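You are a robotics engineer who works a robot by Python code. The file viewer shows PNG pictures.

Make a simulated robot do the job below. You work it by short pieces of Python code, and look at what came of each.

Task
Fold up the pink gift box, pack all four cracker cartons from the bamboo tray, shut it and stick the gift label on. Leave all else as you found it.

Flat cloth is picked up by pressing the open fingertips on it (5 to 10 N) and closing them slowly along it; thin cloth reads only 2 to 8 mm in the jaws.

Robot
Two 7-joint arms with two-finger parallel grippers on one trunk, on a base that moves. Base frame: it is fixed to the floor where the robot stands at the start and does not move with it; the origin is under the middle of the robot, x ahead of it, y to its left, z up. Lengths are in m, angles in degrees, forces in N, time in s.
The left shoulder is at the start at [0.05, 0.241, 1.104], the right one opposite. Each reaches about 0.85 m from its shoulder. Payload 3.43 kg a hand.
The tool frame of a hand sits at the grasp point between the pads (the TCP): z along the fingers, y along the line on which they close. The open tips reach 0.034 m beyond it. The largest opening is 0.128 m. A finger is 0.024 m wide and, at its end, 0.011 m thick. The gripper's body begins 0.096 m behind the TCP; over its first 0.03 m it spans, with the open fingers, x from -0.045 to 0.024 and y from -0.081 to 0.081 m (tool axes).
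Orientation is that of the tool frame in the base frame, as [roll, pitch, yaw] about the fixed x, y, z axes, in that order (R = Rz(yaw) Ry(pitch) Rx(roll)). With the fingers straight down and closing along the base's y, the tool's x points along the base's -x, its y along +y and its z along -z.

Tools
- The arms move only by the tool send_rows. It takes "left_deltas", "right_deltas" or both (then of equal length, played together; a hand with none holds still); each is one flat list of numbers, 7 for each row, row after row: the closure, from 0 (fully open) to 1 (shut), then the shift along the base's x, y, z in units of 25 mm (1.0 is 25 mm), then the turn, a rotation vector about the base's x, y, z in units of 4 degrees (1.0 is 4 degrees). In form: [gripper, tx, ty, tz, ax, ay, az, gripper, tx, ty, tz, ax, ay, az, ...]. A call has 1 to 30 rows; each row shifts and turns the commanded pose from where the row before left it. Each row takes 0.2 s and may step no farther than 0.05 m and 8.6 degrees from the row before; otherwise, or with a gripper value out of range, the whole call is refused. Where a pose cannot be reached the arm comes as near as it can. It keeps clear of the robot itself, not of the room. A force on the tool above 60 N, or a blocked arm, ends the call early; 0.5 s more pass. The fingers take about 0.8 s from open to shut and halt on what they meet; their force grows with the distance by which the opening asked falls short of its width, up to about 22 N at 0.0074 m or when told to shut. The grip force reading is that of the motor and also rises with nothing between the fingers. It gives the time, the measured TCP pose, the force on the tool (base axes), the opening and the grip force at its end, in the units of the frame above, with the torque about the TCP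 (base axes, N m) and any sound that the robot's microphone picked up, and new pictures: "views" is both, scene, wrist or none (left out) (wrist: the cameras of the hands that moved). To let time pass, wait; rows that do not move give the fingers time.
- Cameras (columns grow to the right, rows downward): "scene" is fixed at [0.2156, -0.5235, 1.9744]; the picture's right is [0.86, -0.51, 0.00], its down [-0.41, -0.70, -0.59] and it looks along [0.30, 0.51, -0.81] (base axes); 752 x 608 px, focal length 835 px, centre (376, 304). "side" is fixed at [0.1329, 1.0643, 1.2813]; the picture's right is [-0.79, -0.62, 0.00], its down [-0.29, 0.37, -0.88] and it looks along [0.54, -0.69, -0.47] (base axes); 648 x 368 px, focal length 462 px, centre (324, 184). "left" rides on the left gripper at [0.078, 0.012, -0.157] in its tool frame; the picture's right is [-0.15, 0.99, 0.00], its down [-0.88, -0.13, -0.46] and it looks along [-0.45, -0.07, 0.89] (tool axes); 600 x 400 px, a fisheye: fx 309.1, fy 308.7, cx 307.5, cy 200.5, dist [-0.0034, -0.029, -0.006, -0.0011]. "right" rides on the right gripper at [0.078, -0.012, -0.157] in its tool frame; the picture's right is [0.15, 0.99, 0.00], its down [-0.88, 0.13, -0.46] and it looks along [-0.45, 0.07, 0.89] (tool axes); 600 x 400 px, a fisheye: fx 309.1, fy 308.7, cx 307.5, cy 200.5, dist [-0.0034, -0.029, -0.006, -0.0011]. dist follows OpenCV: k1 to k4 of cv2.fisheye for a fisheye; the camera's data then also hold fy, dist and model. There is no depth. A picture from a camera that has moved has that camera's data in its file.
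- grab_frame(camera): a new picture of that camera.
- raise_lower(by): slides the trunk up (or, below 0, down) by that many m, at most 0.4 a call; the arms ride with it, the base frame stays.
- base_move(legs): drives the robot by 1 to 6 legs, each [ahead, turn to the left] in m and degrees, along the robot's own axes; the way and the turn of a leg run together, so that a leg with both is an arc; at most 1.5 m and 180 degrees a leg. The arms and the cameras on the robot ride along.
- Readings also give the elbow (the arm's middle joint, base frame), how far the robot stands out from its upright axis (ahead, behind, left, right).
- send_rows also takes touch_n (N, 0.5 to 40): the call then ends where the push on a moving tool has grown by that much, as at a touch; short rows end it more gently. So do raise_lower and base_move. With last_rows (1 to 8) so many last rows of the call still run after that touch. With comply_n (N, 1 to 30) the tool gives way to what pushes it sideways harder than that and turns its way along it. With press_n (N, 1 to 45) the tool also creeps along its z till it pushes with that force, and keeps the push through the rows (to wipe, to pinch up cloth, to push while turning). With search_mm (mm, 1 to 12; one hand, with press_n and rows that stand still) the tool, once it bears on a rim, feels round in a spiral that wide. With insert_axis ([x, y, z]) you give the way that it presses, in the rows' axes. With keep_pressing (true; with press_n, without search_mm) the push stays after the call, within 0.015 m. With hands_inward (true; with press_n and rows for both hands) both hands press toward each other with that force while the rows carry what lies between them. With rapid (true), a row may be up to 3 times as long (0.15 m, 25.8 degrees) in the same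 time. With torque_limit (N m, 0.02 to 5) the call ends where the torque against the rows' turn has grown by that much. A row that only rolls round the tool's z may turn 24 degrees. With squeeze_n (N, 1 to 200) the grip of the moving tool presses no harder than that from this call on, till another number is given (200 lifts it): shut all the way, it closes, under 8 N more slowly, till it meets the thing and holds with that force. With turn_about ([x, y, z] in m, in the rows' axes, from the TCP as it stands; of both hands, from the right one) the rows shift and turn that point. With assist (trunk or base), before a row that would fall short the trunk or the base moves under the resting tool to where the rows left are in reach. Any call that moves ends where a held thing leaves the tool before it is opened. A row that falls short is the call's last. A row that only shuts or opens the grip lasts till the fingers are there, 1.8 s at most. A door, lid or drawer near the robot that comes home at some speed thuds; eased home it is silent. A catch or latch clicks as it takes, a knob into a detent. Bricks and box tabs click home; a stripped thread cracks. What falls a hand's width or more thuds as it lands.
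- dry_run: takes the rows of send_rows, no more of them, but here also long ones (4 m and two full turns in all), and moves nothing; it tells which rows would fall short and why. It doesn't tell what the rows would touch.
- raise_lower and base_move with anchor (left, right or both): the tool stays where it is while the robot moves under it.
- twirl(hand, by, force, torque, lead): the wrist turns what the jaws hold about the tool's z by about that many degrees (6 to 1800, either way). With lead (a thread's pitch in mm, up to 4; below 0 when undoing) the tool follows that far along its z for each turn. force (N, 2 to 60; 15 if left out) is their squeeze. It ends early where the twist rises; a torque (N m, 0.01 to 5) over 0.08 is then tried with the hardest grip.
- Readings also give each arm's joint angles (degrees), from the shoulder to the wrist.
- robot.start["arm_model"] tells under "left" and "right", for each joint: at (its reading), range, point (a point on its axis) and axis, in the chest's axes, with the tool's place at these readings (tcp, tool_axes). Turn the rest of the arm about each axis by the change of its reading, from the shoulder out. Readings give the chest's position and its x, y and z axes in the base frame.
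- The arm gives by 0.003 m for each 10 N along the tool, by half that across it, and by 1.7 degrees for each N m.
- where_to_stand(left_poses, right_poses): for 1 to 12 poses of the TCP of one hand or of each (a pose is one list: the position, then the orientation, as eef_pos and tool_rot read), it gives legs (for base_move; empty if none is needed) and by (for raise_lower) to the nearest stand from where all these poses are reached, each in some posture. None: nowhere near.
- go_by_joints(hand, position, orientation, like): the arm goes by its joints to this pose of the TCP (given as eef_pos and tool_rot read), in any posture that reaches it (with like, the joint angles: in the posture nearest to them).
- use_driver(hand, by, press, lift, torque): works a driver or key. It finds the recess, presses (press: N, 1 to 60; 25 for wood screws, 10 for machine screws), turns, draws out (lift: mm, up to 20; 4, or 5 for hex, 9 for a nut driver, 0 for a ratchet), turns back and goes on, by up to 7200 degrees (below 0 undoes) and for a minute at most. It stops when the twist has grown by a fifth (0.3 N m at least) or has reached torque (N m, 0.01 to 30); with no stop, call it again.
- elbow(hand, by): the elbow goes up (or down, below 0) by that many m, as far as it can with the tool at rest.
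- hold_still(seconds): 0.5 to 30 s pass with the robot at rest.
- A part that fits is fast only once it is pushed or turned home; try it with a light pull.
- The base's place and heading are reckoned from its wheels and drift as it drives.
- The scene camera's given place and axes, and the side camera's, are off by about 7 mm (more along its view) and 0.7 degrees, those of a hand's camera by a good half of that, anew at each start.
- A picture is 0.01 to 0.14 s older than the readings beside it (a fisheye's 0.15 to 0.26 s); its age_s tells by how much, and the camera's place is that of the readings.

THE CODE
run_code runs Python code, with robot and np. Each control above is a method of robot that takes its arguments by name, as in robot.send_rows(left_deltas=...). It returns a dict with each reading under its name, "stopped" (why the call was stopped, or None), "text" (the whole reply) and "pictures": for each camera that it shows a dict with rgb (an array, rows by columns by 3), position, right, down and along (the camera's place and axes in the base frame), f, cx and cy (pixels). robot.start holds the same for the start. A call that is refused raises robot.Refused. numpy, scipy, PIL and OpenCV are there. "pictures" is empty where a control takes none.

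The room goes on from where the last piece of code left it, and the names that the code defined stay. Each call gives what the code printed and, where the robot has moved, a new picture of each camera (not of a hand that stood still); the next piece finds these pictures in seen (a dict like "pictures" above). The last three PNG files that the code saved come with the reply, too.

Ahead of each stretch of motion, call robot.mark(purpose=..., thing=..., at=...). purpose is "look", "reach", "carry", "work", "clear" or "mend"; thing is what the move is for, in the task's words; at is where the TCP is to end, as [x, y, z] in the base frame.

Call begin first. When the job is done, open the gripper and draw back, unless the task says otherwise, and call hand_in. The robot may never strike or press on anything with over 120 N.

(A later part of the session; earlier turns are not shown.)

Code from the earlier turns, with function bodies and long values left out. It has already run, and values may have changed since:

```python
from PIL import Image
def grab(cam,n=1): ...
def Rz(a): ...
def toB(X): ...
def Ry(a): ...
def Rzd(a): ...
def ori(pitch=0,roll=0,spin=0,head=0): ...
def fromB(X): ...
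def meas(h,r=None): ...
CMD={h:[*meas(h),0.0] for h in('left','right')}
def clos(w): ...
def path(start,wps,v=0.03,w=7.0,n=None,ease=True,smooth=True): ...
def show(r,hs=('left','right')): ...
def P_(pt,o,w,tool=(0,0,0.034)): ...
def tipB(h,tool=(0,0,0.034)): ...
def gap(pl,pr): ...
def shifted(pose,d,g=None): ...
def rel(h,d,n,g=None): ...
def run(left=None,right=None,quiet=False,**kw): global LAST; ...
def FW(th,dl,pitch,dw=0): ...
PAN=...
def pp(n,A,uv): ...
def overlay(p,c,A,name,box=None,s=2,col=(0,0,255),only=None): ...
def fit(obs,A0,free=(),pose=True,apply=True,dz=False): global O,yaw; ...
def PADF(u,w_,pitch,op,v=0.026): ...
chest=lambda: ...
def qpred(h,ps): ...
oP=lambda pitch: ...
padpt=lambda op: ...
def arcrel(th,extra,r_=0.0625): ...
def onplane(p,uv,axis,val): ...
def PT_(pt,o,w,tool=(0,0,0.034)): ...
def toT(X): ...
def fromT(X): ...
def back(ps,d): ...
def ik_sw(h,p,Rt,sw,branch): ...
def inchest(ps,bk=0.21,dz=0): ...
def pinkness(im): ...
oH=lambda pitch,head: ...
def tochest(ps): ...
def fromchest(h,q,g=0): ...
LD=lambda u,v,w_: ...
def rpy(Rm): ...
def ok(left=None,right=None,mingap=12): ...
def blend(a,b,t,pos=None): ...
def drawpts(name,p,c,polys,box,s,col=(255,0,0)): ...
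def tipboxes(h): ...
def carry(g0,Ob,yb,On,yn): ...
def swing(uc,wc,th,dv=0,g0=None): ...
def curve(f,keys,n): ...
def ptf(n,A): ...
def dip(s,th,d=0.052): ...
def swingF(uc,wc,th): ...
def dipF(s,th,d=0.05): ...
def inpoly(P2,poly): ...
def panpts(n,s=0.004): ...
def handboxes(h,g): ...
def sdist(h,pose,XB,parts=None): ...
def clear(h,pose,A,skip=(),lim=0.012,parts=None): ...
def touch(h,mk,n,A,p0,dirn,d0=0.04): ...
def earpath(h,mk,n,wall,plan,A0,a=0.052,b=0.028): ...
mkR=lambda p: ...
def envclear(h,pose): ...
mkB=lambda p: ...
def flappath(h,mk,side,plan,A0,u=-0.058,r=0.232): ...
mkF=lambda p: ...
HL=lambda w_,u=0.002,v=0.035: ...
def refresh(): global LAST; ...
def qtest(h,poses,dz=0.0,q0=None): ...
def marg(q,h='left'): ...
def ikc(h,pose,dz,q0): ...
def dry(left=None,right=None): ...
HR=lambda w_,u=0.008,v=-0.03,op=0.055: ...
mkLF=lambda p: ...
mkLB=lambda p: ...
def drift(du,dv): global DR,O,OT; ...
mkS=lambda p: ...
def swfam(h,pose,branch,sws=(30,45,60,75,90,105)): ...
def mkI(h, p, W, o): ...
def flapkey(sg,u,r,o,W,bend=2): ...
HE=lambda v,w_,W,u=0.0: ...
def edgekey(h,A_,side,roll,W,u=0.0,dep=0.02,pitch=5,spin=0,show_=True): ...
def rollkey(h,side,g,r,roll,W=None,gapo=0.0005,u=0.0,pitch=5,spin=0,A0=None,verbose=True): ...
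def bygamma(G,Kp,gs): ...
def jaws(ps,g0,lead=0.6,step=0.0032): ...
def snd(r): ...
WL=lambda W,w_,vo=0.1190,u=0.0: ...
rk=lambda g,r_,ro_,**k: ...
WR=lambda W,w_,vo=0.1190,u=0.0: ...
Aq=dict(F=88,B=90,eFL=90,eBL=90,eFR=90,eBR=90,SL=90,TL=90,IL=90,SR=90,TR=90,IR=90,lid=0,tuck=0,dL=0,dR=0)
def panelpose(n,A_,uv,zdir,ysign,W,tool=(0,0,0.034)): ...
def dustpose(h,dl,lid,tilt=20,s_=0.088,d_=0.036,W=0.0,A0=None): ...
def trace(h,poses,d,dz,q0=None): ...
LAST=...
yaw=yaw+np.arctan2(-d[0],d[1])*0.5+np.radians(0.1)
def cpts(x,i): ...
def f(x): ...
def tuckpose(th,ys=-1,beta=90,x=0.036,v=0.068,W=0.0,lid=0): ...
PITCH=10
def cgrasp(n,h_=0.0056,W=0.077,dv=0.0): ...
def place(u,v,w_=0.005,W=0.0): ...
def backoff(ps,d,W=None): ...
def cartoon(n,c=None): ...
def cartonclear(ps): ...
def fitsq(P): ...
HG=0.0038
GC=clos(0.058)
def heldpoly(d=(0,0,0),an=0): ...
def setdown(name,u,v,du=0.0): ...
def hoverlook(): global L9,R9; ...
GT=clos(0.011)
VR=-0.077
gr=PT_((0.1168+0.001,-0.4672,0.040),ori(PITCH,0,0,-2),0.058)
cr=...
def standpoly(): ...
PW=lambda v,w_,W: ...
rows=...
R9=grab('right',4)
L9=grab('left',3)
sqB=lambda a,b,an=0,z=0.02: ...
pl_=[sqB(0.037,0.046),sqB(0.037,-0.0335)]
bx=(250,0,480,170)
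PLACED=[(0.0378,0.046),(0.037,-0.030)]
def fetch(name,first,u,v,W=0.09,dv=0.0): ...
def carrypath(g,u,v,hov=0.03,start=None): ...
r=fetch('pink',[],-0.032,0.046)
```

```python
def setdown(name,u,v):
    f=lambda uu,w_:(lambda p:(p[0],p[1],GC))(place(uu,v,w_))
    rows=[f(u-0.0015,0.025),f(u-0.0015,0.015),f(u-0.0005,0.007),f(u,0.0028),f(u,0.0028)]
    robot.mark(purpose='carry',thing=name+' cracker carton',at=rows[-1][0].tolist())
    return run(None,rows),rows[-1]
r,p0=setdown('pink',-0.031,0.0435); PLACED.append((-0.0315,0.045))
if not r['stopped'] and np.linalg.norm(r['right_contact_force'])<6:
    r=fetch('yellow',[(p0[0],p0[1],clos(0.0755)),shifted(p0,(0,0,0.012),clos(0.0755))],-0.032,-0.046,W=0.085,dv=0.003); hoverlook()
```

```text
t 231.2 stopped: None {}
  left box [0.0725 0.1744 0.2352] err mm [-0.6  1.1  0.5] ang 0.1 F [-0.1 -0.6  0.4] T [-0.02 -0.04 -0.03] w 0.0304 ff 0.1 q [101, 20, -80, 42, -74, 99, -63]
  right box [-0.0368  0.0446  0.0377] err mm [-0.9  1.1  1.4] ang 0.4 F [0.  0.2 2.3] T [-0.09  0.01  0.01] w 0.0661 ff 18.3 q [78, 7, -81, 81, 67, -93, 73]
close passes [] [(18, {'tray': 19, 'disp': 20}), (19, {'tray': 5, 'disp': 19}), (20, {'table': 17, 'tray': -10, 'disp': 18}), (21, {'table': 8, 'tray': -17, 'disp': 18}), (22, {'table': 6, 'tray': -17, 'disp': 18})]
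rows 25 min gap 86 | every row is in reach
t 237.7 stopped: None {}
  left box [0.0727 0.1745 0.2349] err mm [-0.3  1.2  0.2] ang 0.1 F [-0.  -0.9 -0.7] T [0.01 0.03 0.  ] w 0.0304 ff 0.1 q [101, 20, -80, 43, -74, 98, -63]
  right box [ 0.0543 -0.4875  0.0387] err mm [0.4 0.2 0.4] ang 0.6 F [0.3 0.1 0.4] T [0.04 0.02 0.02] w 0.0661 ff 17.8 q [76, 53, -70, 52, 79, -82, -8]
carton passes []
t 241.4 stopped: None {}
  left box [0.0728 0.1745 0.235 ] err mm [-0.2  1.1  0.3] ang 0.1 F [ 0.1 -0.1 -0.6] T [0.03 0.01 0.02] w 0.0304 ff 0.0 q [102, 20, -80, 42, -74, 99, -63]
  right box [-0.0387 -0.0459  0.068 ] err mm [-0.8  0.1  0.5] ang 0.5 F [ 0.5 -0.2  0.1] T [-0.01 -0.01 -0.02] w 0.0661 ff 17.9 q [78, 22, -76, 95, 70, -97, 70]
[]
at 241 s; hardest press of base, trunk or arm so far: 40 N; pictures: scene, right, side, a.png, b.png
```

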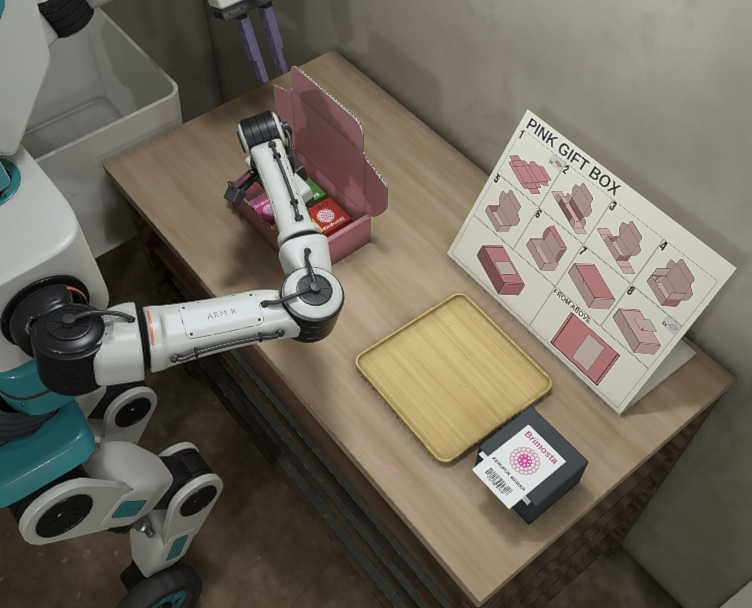

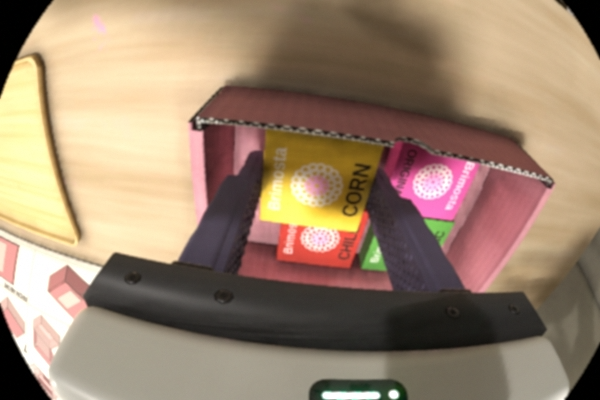

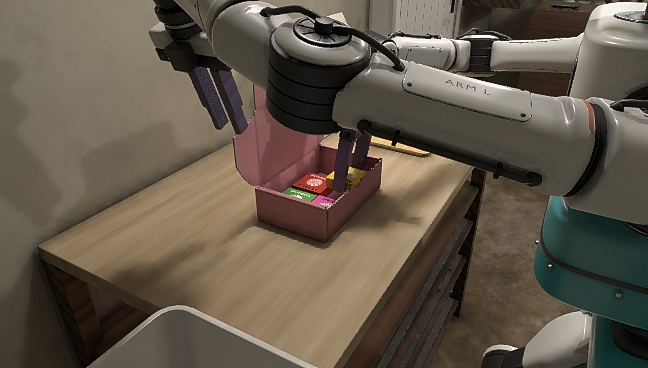

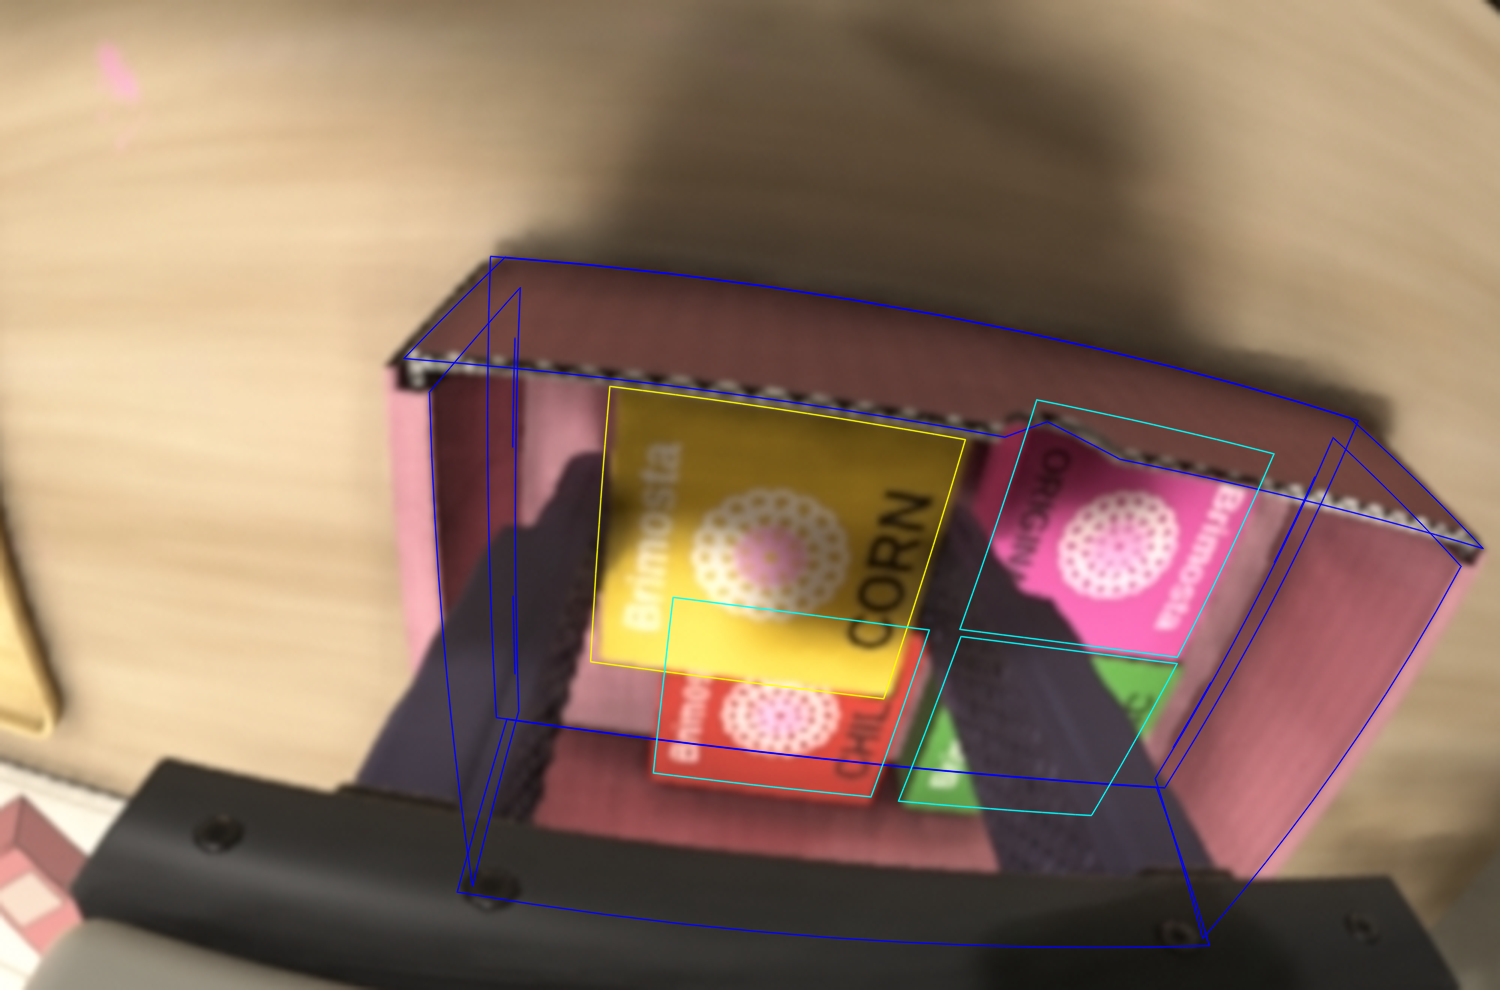

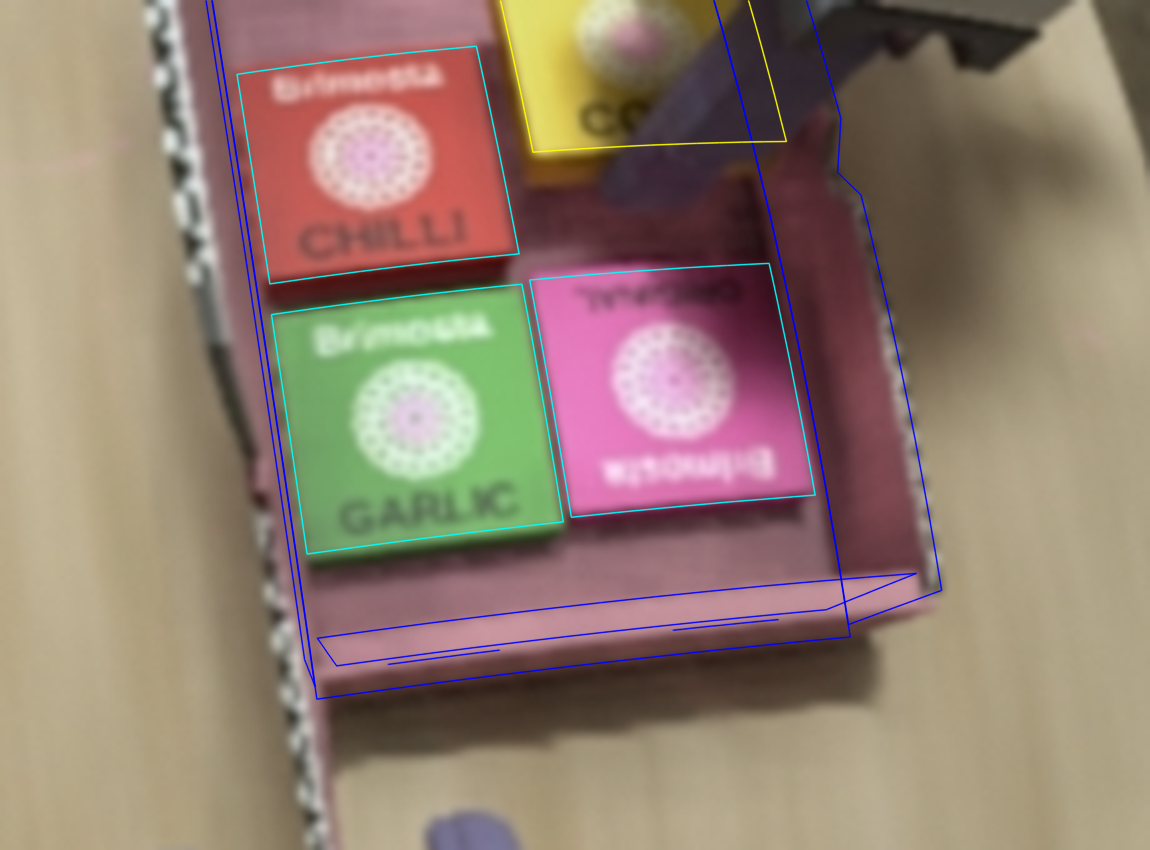

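```python
f=lambda uu,w_,g:(lambda p:(p[0],p[1],g))(place(uu,-0.0445,w_)); u=-0.031
sd=[f(u-0.0015,0.025,GC),f(u-0.0015,0.015,GC),f(u-0.0005,0.007,GC),f(u,0.0035,GC),f(u,0.0035,GC)]
o=f(u,0.0035,clos(0.0755))
Tpre=tuckpose(0,v=0.122,W=0.03)
w=[shifted(o,(0,0,0.05)),P_((-0.02,-0.06,0.105),ori(9,6,-6),0.06),P_((0.0,-0.115,0.18),ori(5,40,-40),0.04),P_((0.035,-0.135,0.238),ori(2,72,-72),0.03),Tpre]
up=[o,shifted(o,(0,0,0.012))]+jaws(path(shifted(o,(0,0,0.012)),w,v=0.035,w=7.8),o[2],lead=0)
for l in up: print(toB(l[0]+l[1]@[0,0,.034]).round(3),clear('right',l,Aq,skip=('base',)))
ok(None,up)
print('tuck roll'); 
for th in(0,40,80,110,128): print(th,clear('right',tuckpose(th,W=0.003),dict(Aq,tuck=th),skip=('tuck',),lim=0.02))
print('dust')
for tk in(60,72):
  for dl,l in((0,0),(50,0),(80,0),(96,0),(96,25),(92,40),(90,50)):
    A_=dict(Aq,tuck=tk,dL=dl,dR=dl,lid=l); print(tk,dl,l,clear('left',dustpose('left',dl,l,W=0.003),A_,skip=('dL',),lim=0.02),clear('right',dustpose('right',dl,l,W=0.003),A_,skip=('dR',),lim=0.02),gap([dustpose('left',dl,l)],[dustpose('right',dl,l)]))
```

```text
[-0.03  -0.044  0.003] {'TR': (10, 'f-r'), 'IR': (7, 'f-r')}
[-0.03  -0.044  0.015] {'TR': (10, 'f-r'), 'IR': (7, 'f-r')}
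[-0.03  -0.044  0.029] {'TR': (10, 'f-r'), 'IR': (7, 'f-r')}
[-0.028 -0.048  0.058] {'IR': (9, 'f-')}
[-0.023 -0.056  0.09 ] {}
[-0.019 -0.065  0.111] {}
[-0.016 -0.073  0.122] {}
[-0.014 -0.081  0.133] {}
[-0.011 -0.09   0.144] {}
[-0.007 -0.098  0.156] {}
[-0.004 -0.106  0.168] {}
[ 0.001 -0.114  0.18 ] {}
[ 0.005 -0.118  0.189] {}
[ 0.011 -0.121  0.199] {}
[ 0.016 -0.124  0.209] {}
[ 0.022 -0.128  0.218] {}
[ 0.029 -0.131  0.228] {}
[ 0.037 -0.133  0.237] {}
[ 0.048 -0.13   0.241] {}
[ 0.06  -0.127  0.244] {}
[ 0.071 -0.123  0.247] {}
[ 0.076 -0.122  0.248] {}
rows 22 min gap 152 | every row is in reach
tuck roll
0 {}
40 {}
80 {}
110 {'lid': (17, 'f-r'), 'dR': (17, 'f-r')}
128 {'lid': (9, 'f-r'), 'dR': (9, 'f-r')}
dust
60 0 0 {} {} [257]
60 50 0 {} {} [183]
60 80 0 {'tuck': (6, 'f+r')} {'tuck': (6, 'f+r')} [102]
60 96 0 {'tuck': (-1, 'f+r')} {'tuck': (-1, 'f+r')} [55]
60 96 25 {'tuck': (-1, 'f+r')} {'tuck': (-1, 'f+r')} [55]
60 92 40 {'tuck': (1, 'f+r')} {'tuck': (1, 'f+r')} [72]
60 90 50 {'tuck': (2, 'f+r'), 'SL': (18, 'f-'), 'TL': (15, 'f-'), 'IL': (18, 'f-')} {'tuck': (2, 'f+r'), 'SR': (18, 'f-'), 'TR': (15, 'f-'), 'IR': (18, 'f-')} [81]
72 0 0 {} {} [257]
72 50 0 {} {} [183]
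72 80 0 {'tuck': (1, 'f+r')} {'tuck': (1, 'f+r')} [102]
72 96 0 {'tuck': (-8, 'f+r')} {'tuck': (-8, 'f+r')} [55]
72 96 25 {'tuck': (-8, 'f+r')} {'tuck': (-8, 'f+r')} [55]
72 92 40 {'tuck': (-6, 'f+r')} {'tuck': (-6, 'f+r')} [72]
72 90 50 {'tuck': (-5, 'f+r'), 'SL': (18, 'f-'), 'TL': (15, 'f-'), 'IL': (18, 'f-')} {'tuck': (-5, 'f+r'), 'SR': (18, 'f-'), 'TR': (15, 'f-'), 'IR': (18, 'f-')} [81]
at 241 s; hardest press of base, trunk or arm so far: 40 N; pictures: scene, side
```

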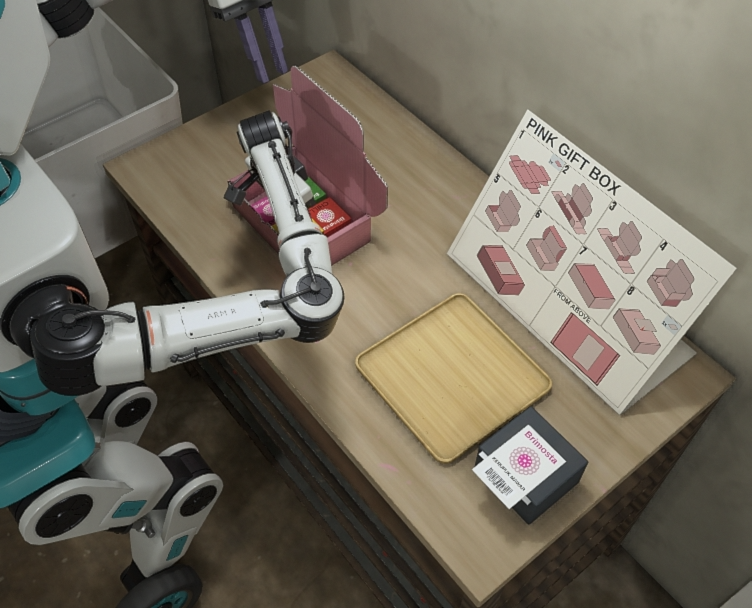

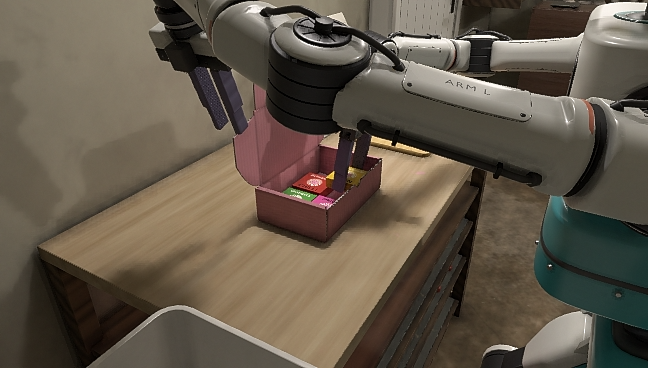

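```python
def dp(h,dl,l,W=0.0): return dustpose(h,dl,l,tilt=26,s_=0.085,d_=0.040,W=W)
for tk in(62,72):
  for dl,l in((0,0),(80,0),(95,0),(93,35),(90,46)):
    A_=dict(Aq,tuck=tk,dL=dl,dR=dl,lid=l); print(tk,dl,l,clear('left',dp('left',dl,l,W=0.003),A_,skip=('dL',),lim=0.02),gap([dp('left',dl,l)],[dp('right',dl,l)]))
for h in('left','right'):
    print(h); trace(h,[dp(h,dl,l) for dl,l in((0,0),(45,0),(95,0),(95,25),(93,38),(90,46))],0,0)
Lg=dp('left',0,0,0.03)
print(dry([Lg]+[dp('left',dl,l) for dl,l in((30,0),(60,0),(95,0),(95,20),(93,35),(90,46))],[up[4],up[10],Tpre,backoff(dp('right',0,0),0.05),dp('right',0,0)]+[dp('right',dl,l) for dl,l in((45,0),(95,0))])[:300])
bx=(230,60,450,260); L9=grab('left',4); overlay(L9,'left',Aq,'a.png',box=bx,s=5,only=('dL','tuck')); drawpts('a.png',L9,'left',tipboxes('left'),np.array(bx),5)
```

```text
62 0 0 {} [268]
62 80 0 {'tuck': (18, 'f+r')} [108]
62 95 0 {'tuck': (11, 'f+r')} [56]
62 93 35 {'tuck': (12, 'f+r')} [66]
62 90 46 {'tuck': (13, 'f+r'), 'SL': (19, 'f-'), 'TL': (17, 'f-'), 'IL': (19, 'f-')} [81]
72 0 0 {} [268]
72 80 0 {'tuck': (11, 'f+r')} [108]
72 95 0 {'tuck': (3, 'f+r')} [56]
72 93 35 {'tuck': (4, 'f+r')} [66]
72 90 46 {'tuck': (6, 'f+r'), 'SL': (19, 'f-'), 'TL': (17, 'f-'), 'IL': (19, 'f-')} [81]
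left
    [100, 23, -94, 48, -59, 86, -65] err 0.0 marg 29 elbow [-0.2   0.37  0.36]
    [102, 38, -91, 89, -83, 70, 6] err 0.0 marg 45 elbow [-0.24  0.44  0.36]
    [111, 22, -101, 93, -96, 79, 76] err 0.0 marg 36 elbow [-0.22  0.36  0.41]
    [113, 24, -114, 122, -131, 79, 113] err 0.0 marg 22 elbow [-0.22  0.37  0.41]
    [111, 17, -126, 129, -151, 88, 131] err 0.0 marg 13 elbow [-0.21  0.34  0.4 ]
    [111, 8, -138, 130, -160, 94, 142] err 0.0 marg 4 elbow [-0.2  0.3  0.4]
right
    [98, 30, -87, 50, 115, -89, -66] err 0.0 marg 26 elbow [-0.21 -0.35  0.35]
    [100, 45, -88, 91, 96, -73, 3] err 0.0 marg 42 elbow [-0.25 -0.42  0.35]
    [111, 30, -101, 98, 83, -80, 74] err 0.0 marg 35 elbow [-0.22 -0.36  0.4 ]
    [103, 36, -105, 127, 43, -85, 104] err 0.0 marg 17 elbow [-0.23 -0.39  0.36]
    [96, 35, -114, 134, 17, -93, 114] err 0.0 marg 10 elbow [-0.22 -0.38  0.33]
    [80, 38, -110, 135, -4, -97, 106] err 0.0 marg 9 elbow [-0.23 -0.39  0.26]
right hand would fall short: row 4, 5, 6, 7 (row 4: the arm is stretched; short by 0.031 m and 169.0 degrees; another posture of the arm reaches the last pose; with assist the robot looks for a place from which the rows are in reach)
at 241 s; hardest press of base, trunk or arm so far: 40 N; pictures: scene, side, a.png
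```

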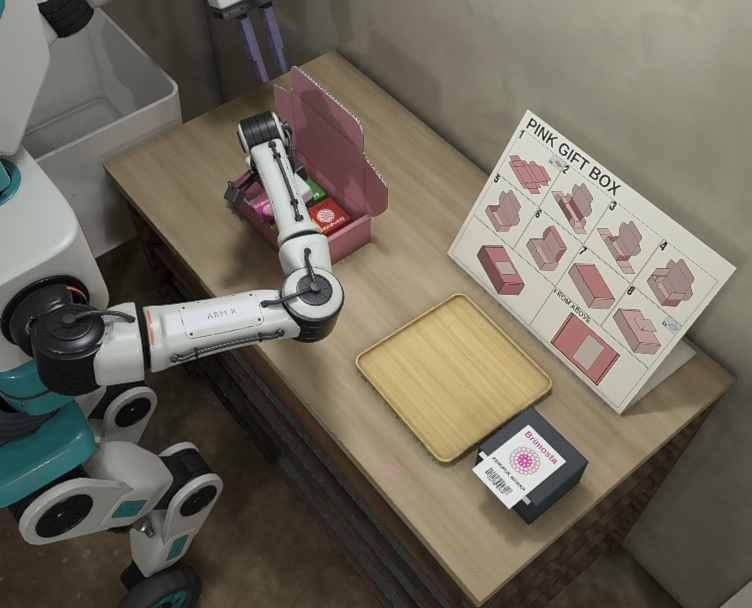

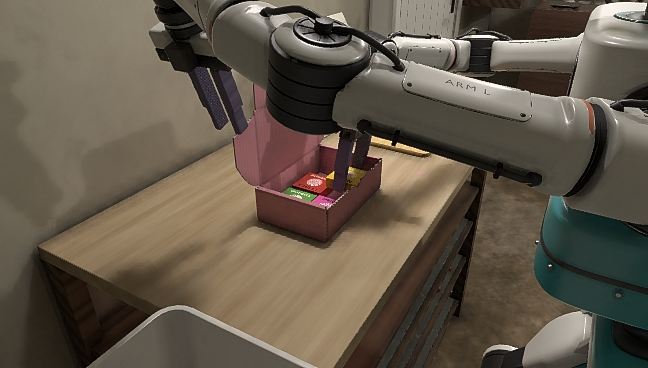

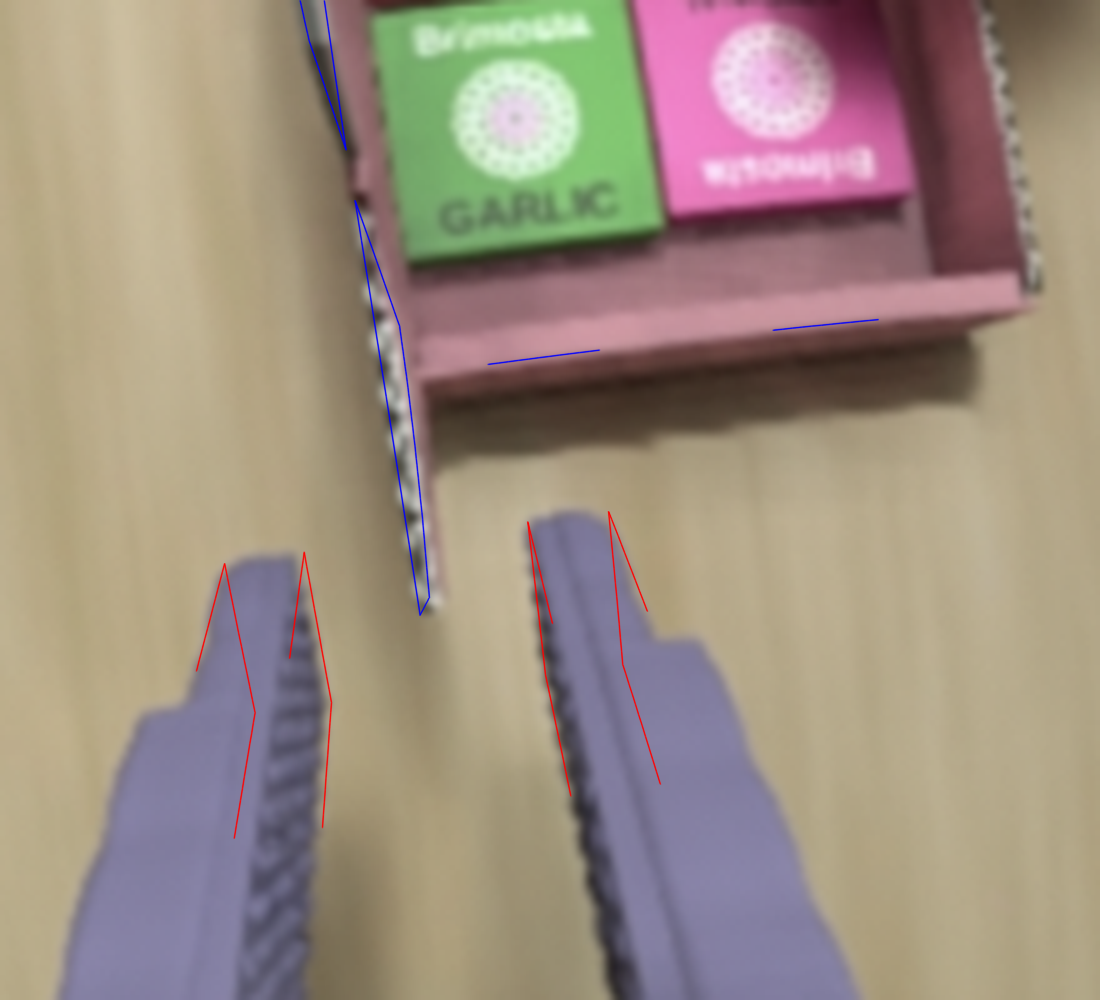

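```python
def panelpose(n,A_,uv,zdir,ysign,W,tool=(0,0,0.034)):
    Rp,t=ptf(n,A_); z=Rp@np.array([*zdir,0.]); z/=np.linalg.norm(z); y=Rp[:,2]*ysign; o=np.c_[np.cross(y,z),y,z]
    return P_(Rp@np.array([*uv,-0.0005])+t,o,W,tool)
robot.mark(purpose='carry',thing='yellow cracker carton',at=sd[-1][0].tolist())
r=run(None,sd)
if not r['stopped'] and np.linalg.norm(r['right_contact_force'])<6:
    Tpre=tuckpose(0,v=0.115,W=0.03); w[-1]=Tpre
    up=[o,shifted(o,(0,0,0.012))]+jaws(path(shifted(o,(0,0,0.012)),w,v=0.035,w=7.8),o[2],lead=0); up+=[up[-1]]*2
    Lg=dp('left',0,0,0.03); Lg=(Lg[0],Lg[1],CMD['left'][2])
    Ll=[tuple(CMD['left'])]*(len(up)-9)+path(CMD['left'],[backoff(Lg,0.03),Lg],v=0.012,n=7)
    if ok(Ll,up):
        robot.mark(purpose='reach',thing='pink gift box (tuck flap and left dust flap)',at=up[-1][0].tolist())
        r=run(Ll,up); print(snd(r),toT(r['left_elbow']).round(2),toT(r['right_elbow']).round(2))
        S9=grab('scene',4); R9=grab('right',4); L9=grab('left',4)
        overlay(R9,'right',Aq,'a.png',s=2); drawpts('a.png',R9,'right',tipboxes('right'),np.array((0,0,600,400)),2)
        bx=(200,0,480,260); overlay(L9,'left',Aq,'b.png',box=bx,s=4,only=('dL','tuck','F'))
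        overlay(S9,'scene',Aq,'c.png',box=(200,30,440,300),s=4)
```

```text
t 242.5 stopped: None {}
  left box [0.0726 0.1746 0.235 ] err mm [-0.4  1.3  0.3] ang 0.1 F [ 0.1 -0.8 -1.1] T [-0.04  0.01  0.  ] w 0.0304 ff 0.1 q [101, 20, -80, 43, -74, 98, -63]
  right box [-0.0351 -0.0435  0.037 ] err mm [ 0.8  1.  -0. ] ang 0.6 F [-0.1 -1.3  0.8] T [-0.06  0.03  0.01] w 0.0661 ff 17.6 q [76, 22, -79, 93, 68, -93, 70]
rows 24 min gap 152 | every row is in reach
t 247.9 stopped: None {}
  left box [0.0748 0.1617 0.1831] err mm [-0.2  1.8 -0.5] ang 0.2 F [-0.4 -0.2  0.2] T [-0.02  0.03  0.  ] w 0.0304 ff 0.1 q [94, 23, -78, 48, -73, 92, -63]
  right box [ 0.0752 -0.1488  0.2488] err mm [0.2 0.2 0.8] ang 0.3 F [-0.3 -0.7  0.6] T [ 0.03  0.03 -0.02] w 0.0305 ff 0.2 q [68, 29, -35, 40, 134, -93, 99]
[] [-0.16  0.29  0.33] [-0.18 -0.43  0.21]
at 248 s; hardest press of base, trunk or arm so far: 40 N; pictures: scene, right, left, side, a.png, b.png, c.png
```

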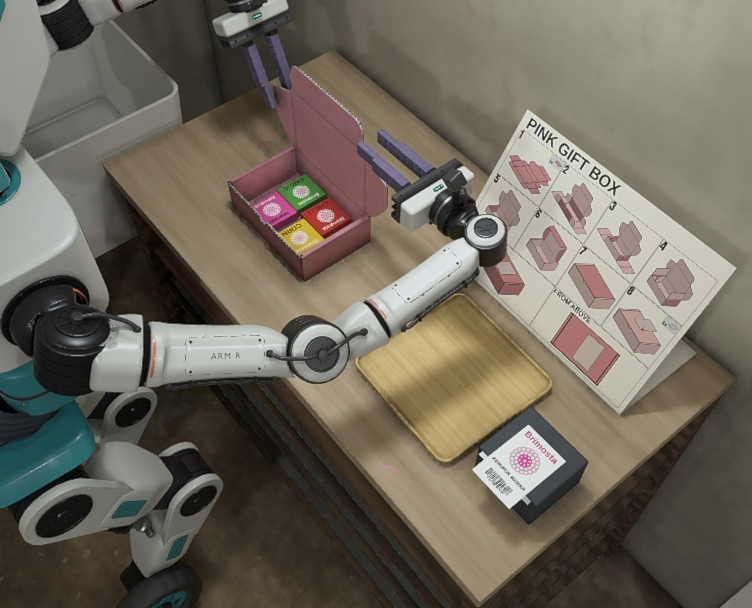

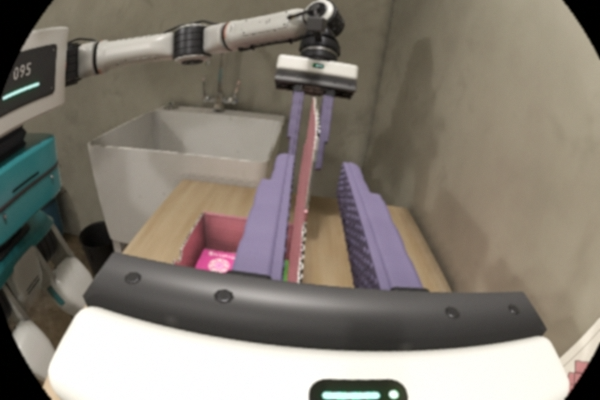

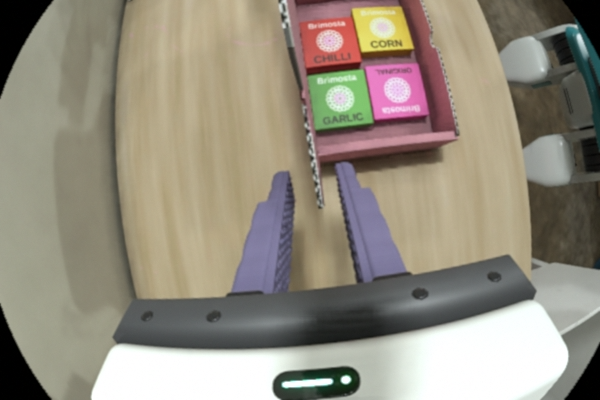

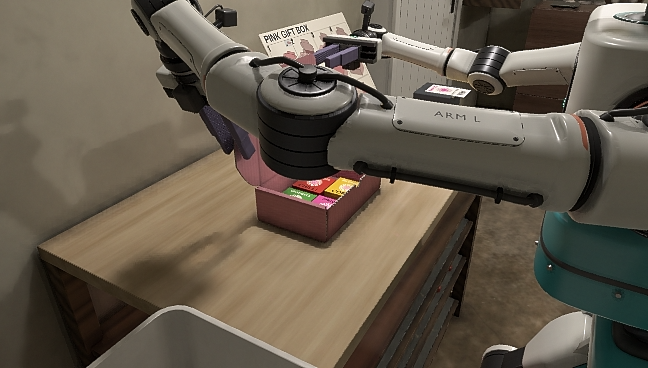

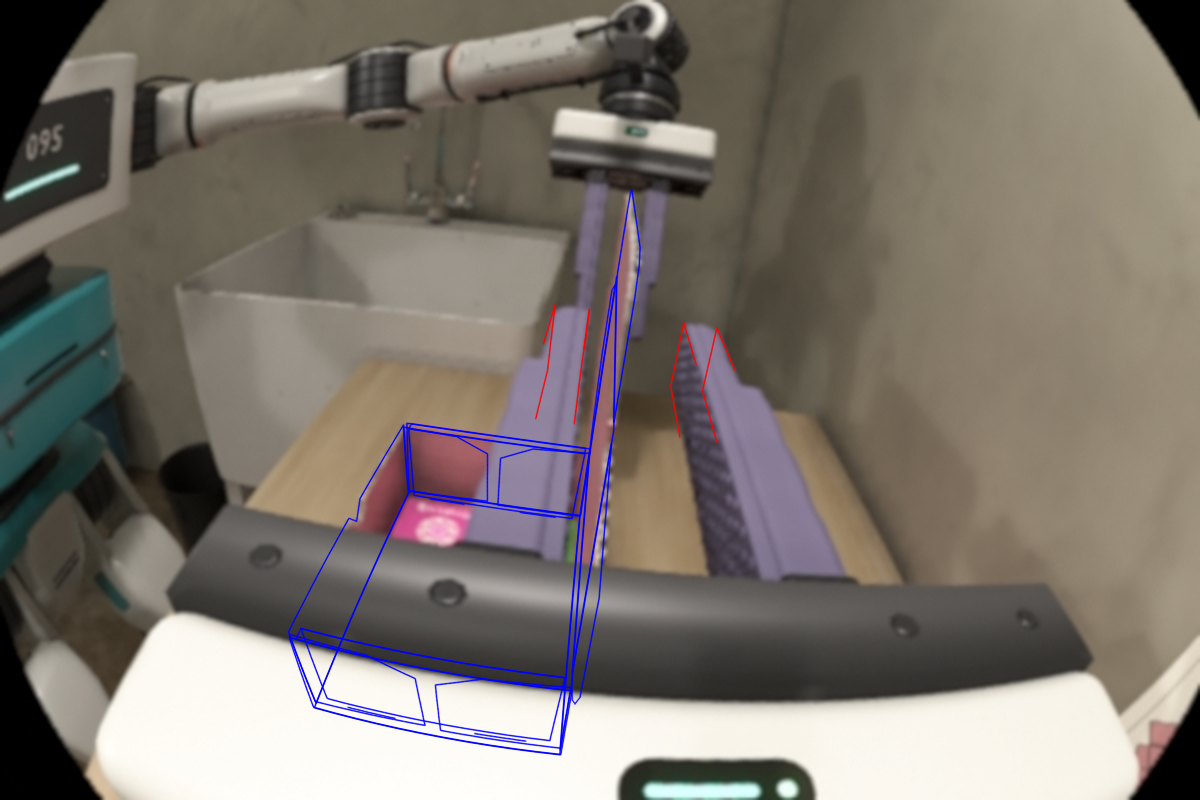

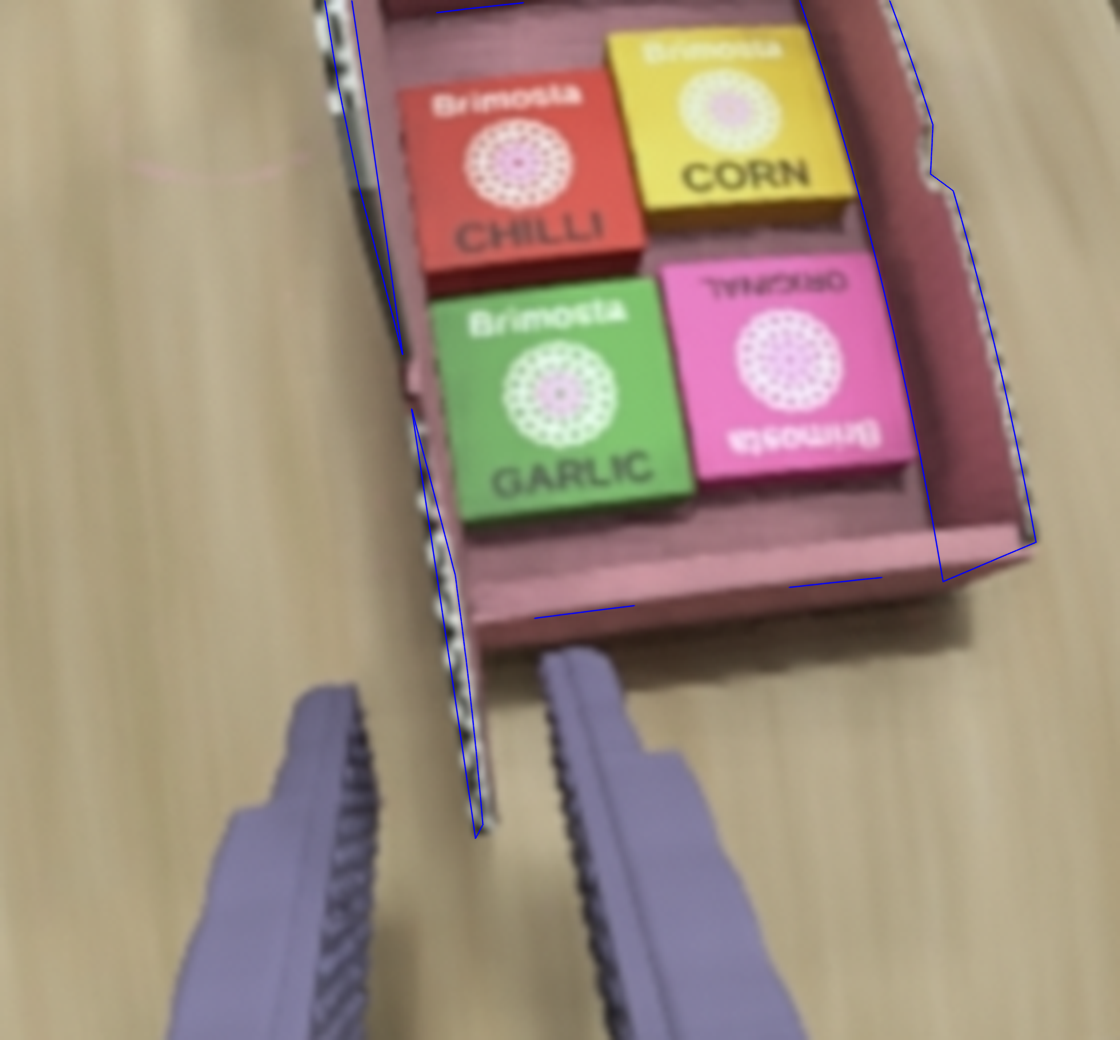

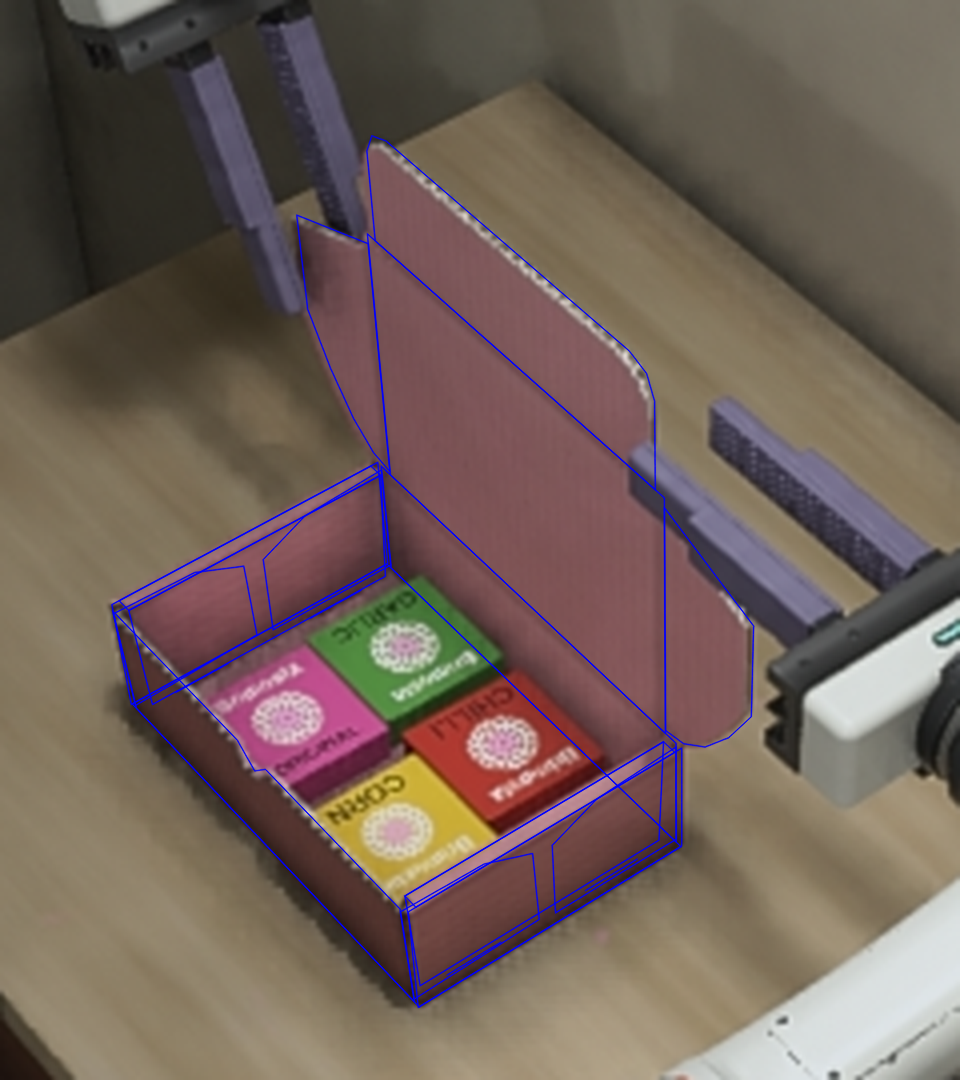

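```python
import inspect
for n in ['B','lid','tuck','dL','dR']: print(n,PAN[n])
pS=grab('scene',3); pD=grab('side',3); pL=grab('left',2); pR=grab('right',2)
Image.fromarray(pS['rgb']).save('s.png'); 
Image.fromarray(np.hstack([pL['rgb'],pR['rgb']])).save('lr.png')
Image.fromarray(pD['rgb']).resize((1296,736),Image.LANCZOS).save('d.png')
```

```text
B ('base', (0.0745, 0), (0, -1, 0), [(0.0745, -0.1125), (0.0745, 0.1125), (0.1425, 0.1125), (0.1425, -0.1125)])
lid ('B', (0.1425, 0), (0, -1, 0), [(0.1425, -0.105), (0.1425, 0.105), (0.2865, 0.105), (0.2865, -0.105)])
tuck ('lid', (0.2865, 0), (0, -1, 0), [(0.2865, -0.099), (0.2865, 0.099), (0.33499999999999996, 0.099), (0.346, 0.094), (0.35, 0.083), (0.35, -0.083), (0.346, -0.094), (0.33499999999999996, -0.099)])
dL ('lid', (0, 0.105), (1, 0, 0), [(0.1445, 0.105), (0.147, 0.118), (0.158, 0.133), (0.178, 0.149), (0.204, 0.1637), (0.259, 0.1637), (0.281, 0.105)])
dR ('lid', (0, -0.105), (-1, 0, 0), [(0.1445, -0.105), (0.147, -0.118), (0.158, -0.133), (0.178, -0.149), (0.204, -0.1637), (0.259, -0.1637), (0.281, -0.105)])
at 248 s; hardest press of base, trunk or arm so far: 40 N; pictures: s.png, lr.png, d.png
```

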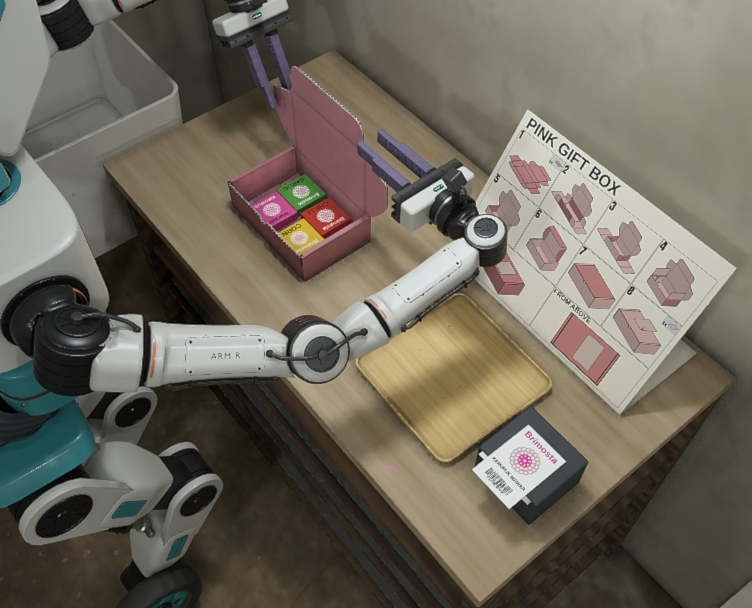

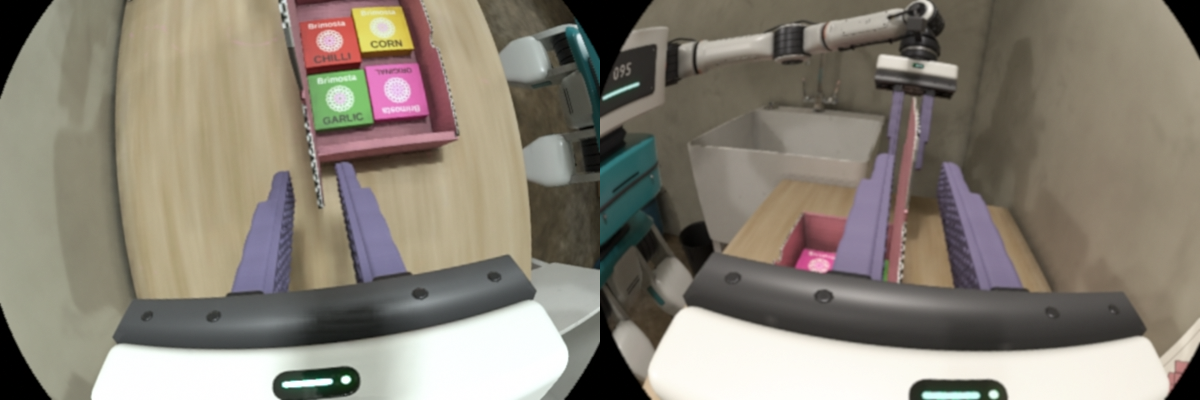

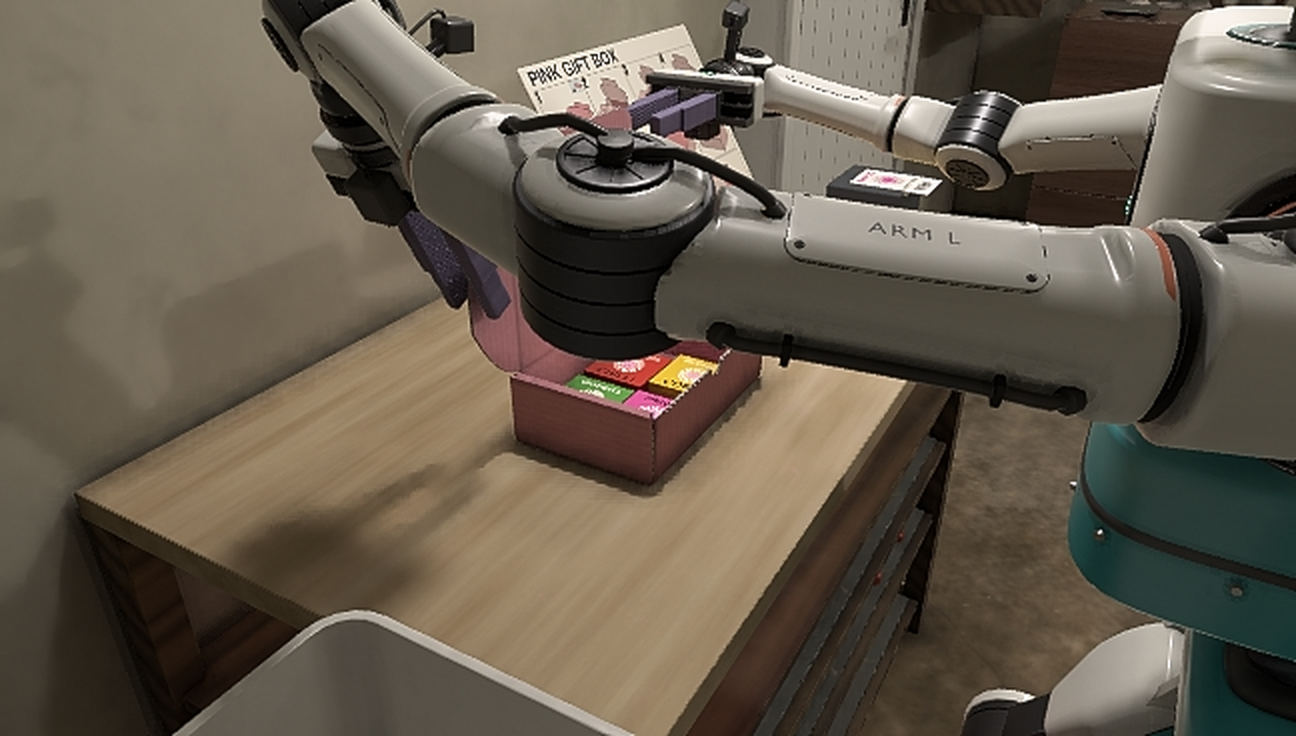

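```python
overlay(pR,'right',Aq,'a.png',box=(220,60,400,300),s=4,only=['lid','tuck','dR'])
overlay(pL,'left',Aq,'b.png',box=(220,0,480,300),s=3,only=['lid','tuck','dL','B'])
overlay(pS,'scene',Aq,'c.png',box=(200,30,480,300),s=4)
print(tipB('left'),tipB('right'))
show(LAST)
```

```text
[0.0748 0.1468 0.1525] [ 0.075  -0.1148  0.2488]
t 247.9 stopped: None {}
  left box [0.0748 0.1617 0.1831] err mm [-0.2  1.8 -0.5] ang 0.2 F [-0.4 -0.2  0.2] T [-0.02  0.03  0.  ] w 0.0304 ff 0.1 q [94, 23, -78, 48, -73, 92, -63]
  right box [ 0.0752 -0.1488  0.2488] err mm [0.2 0.2 0.8] ang 0.3 F [-0.3 -0.7  0.6] T [ 0.03  0.03 -0.02] w 0.0305 ff 0.2 q [68, 29, -35, 40, 134, -93, 99]
at 248 s; hardest press of base, trunk or arm so far: 40 N; pictures: a.png, b.png, c.png
```

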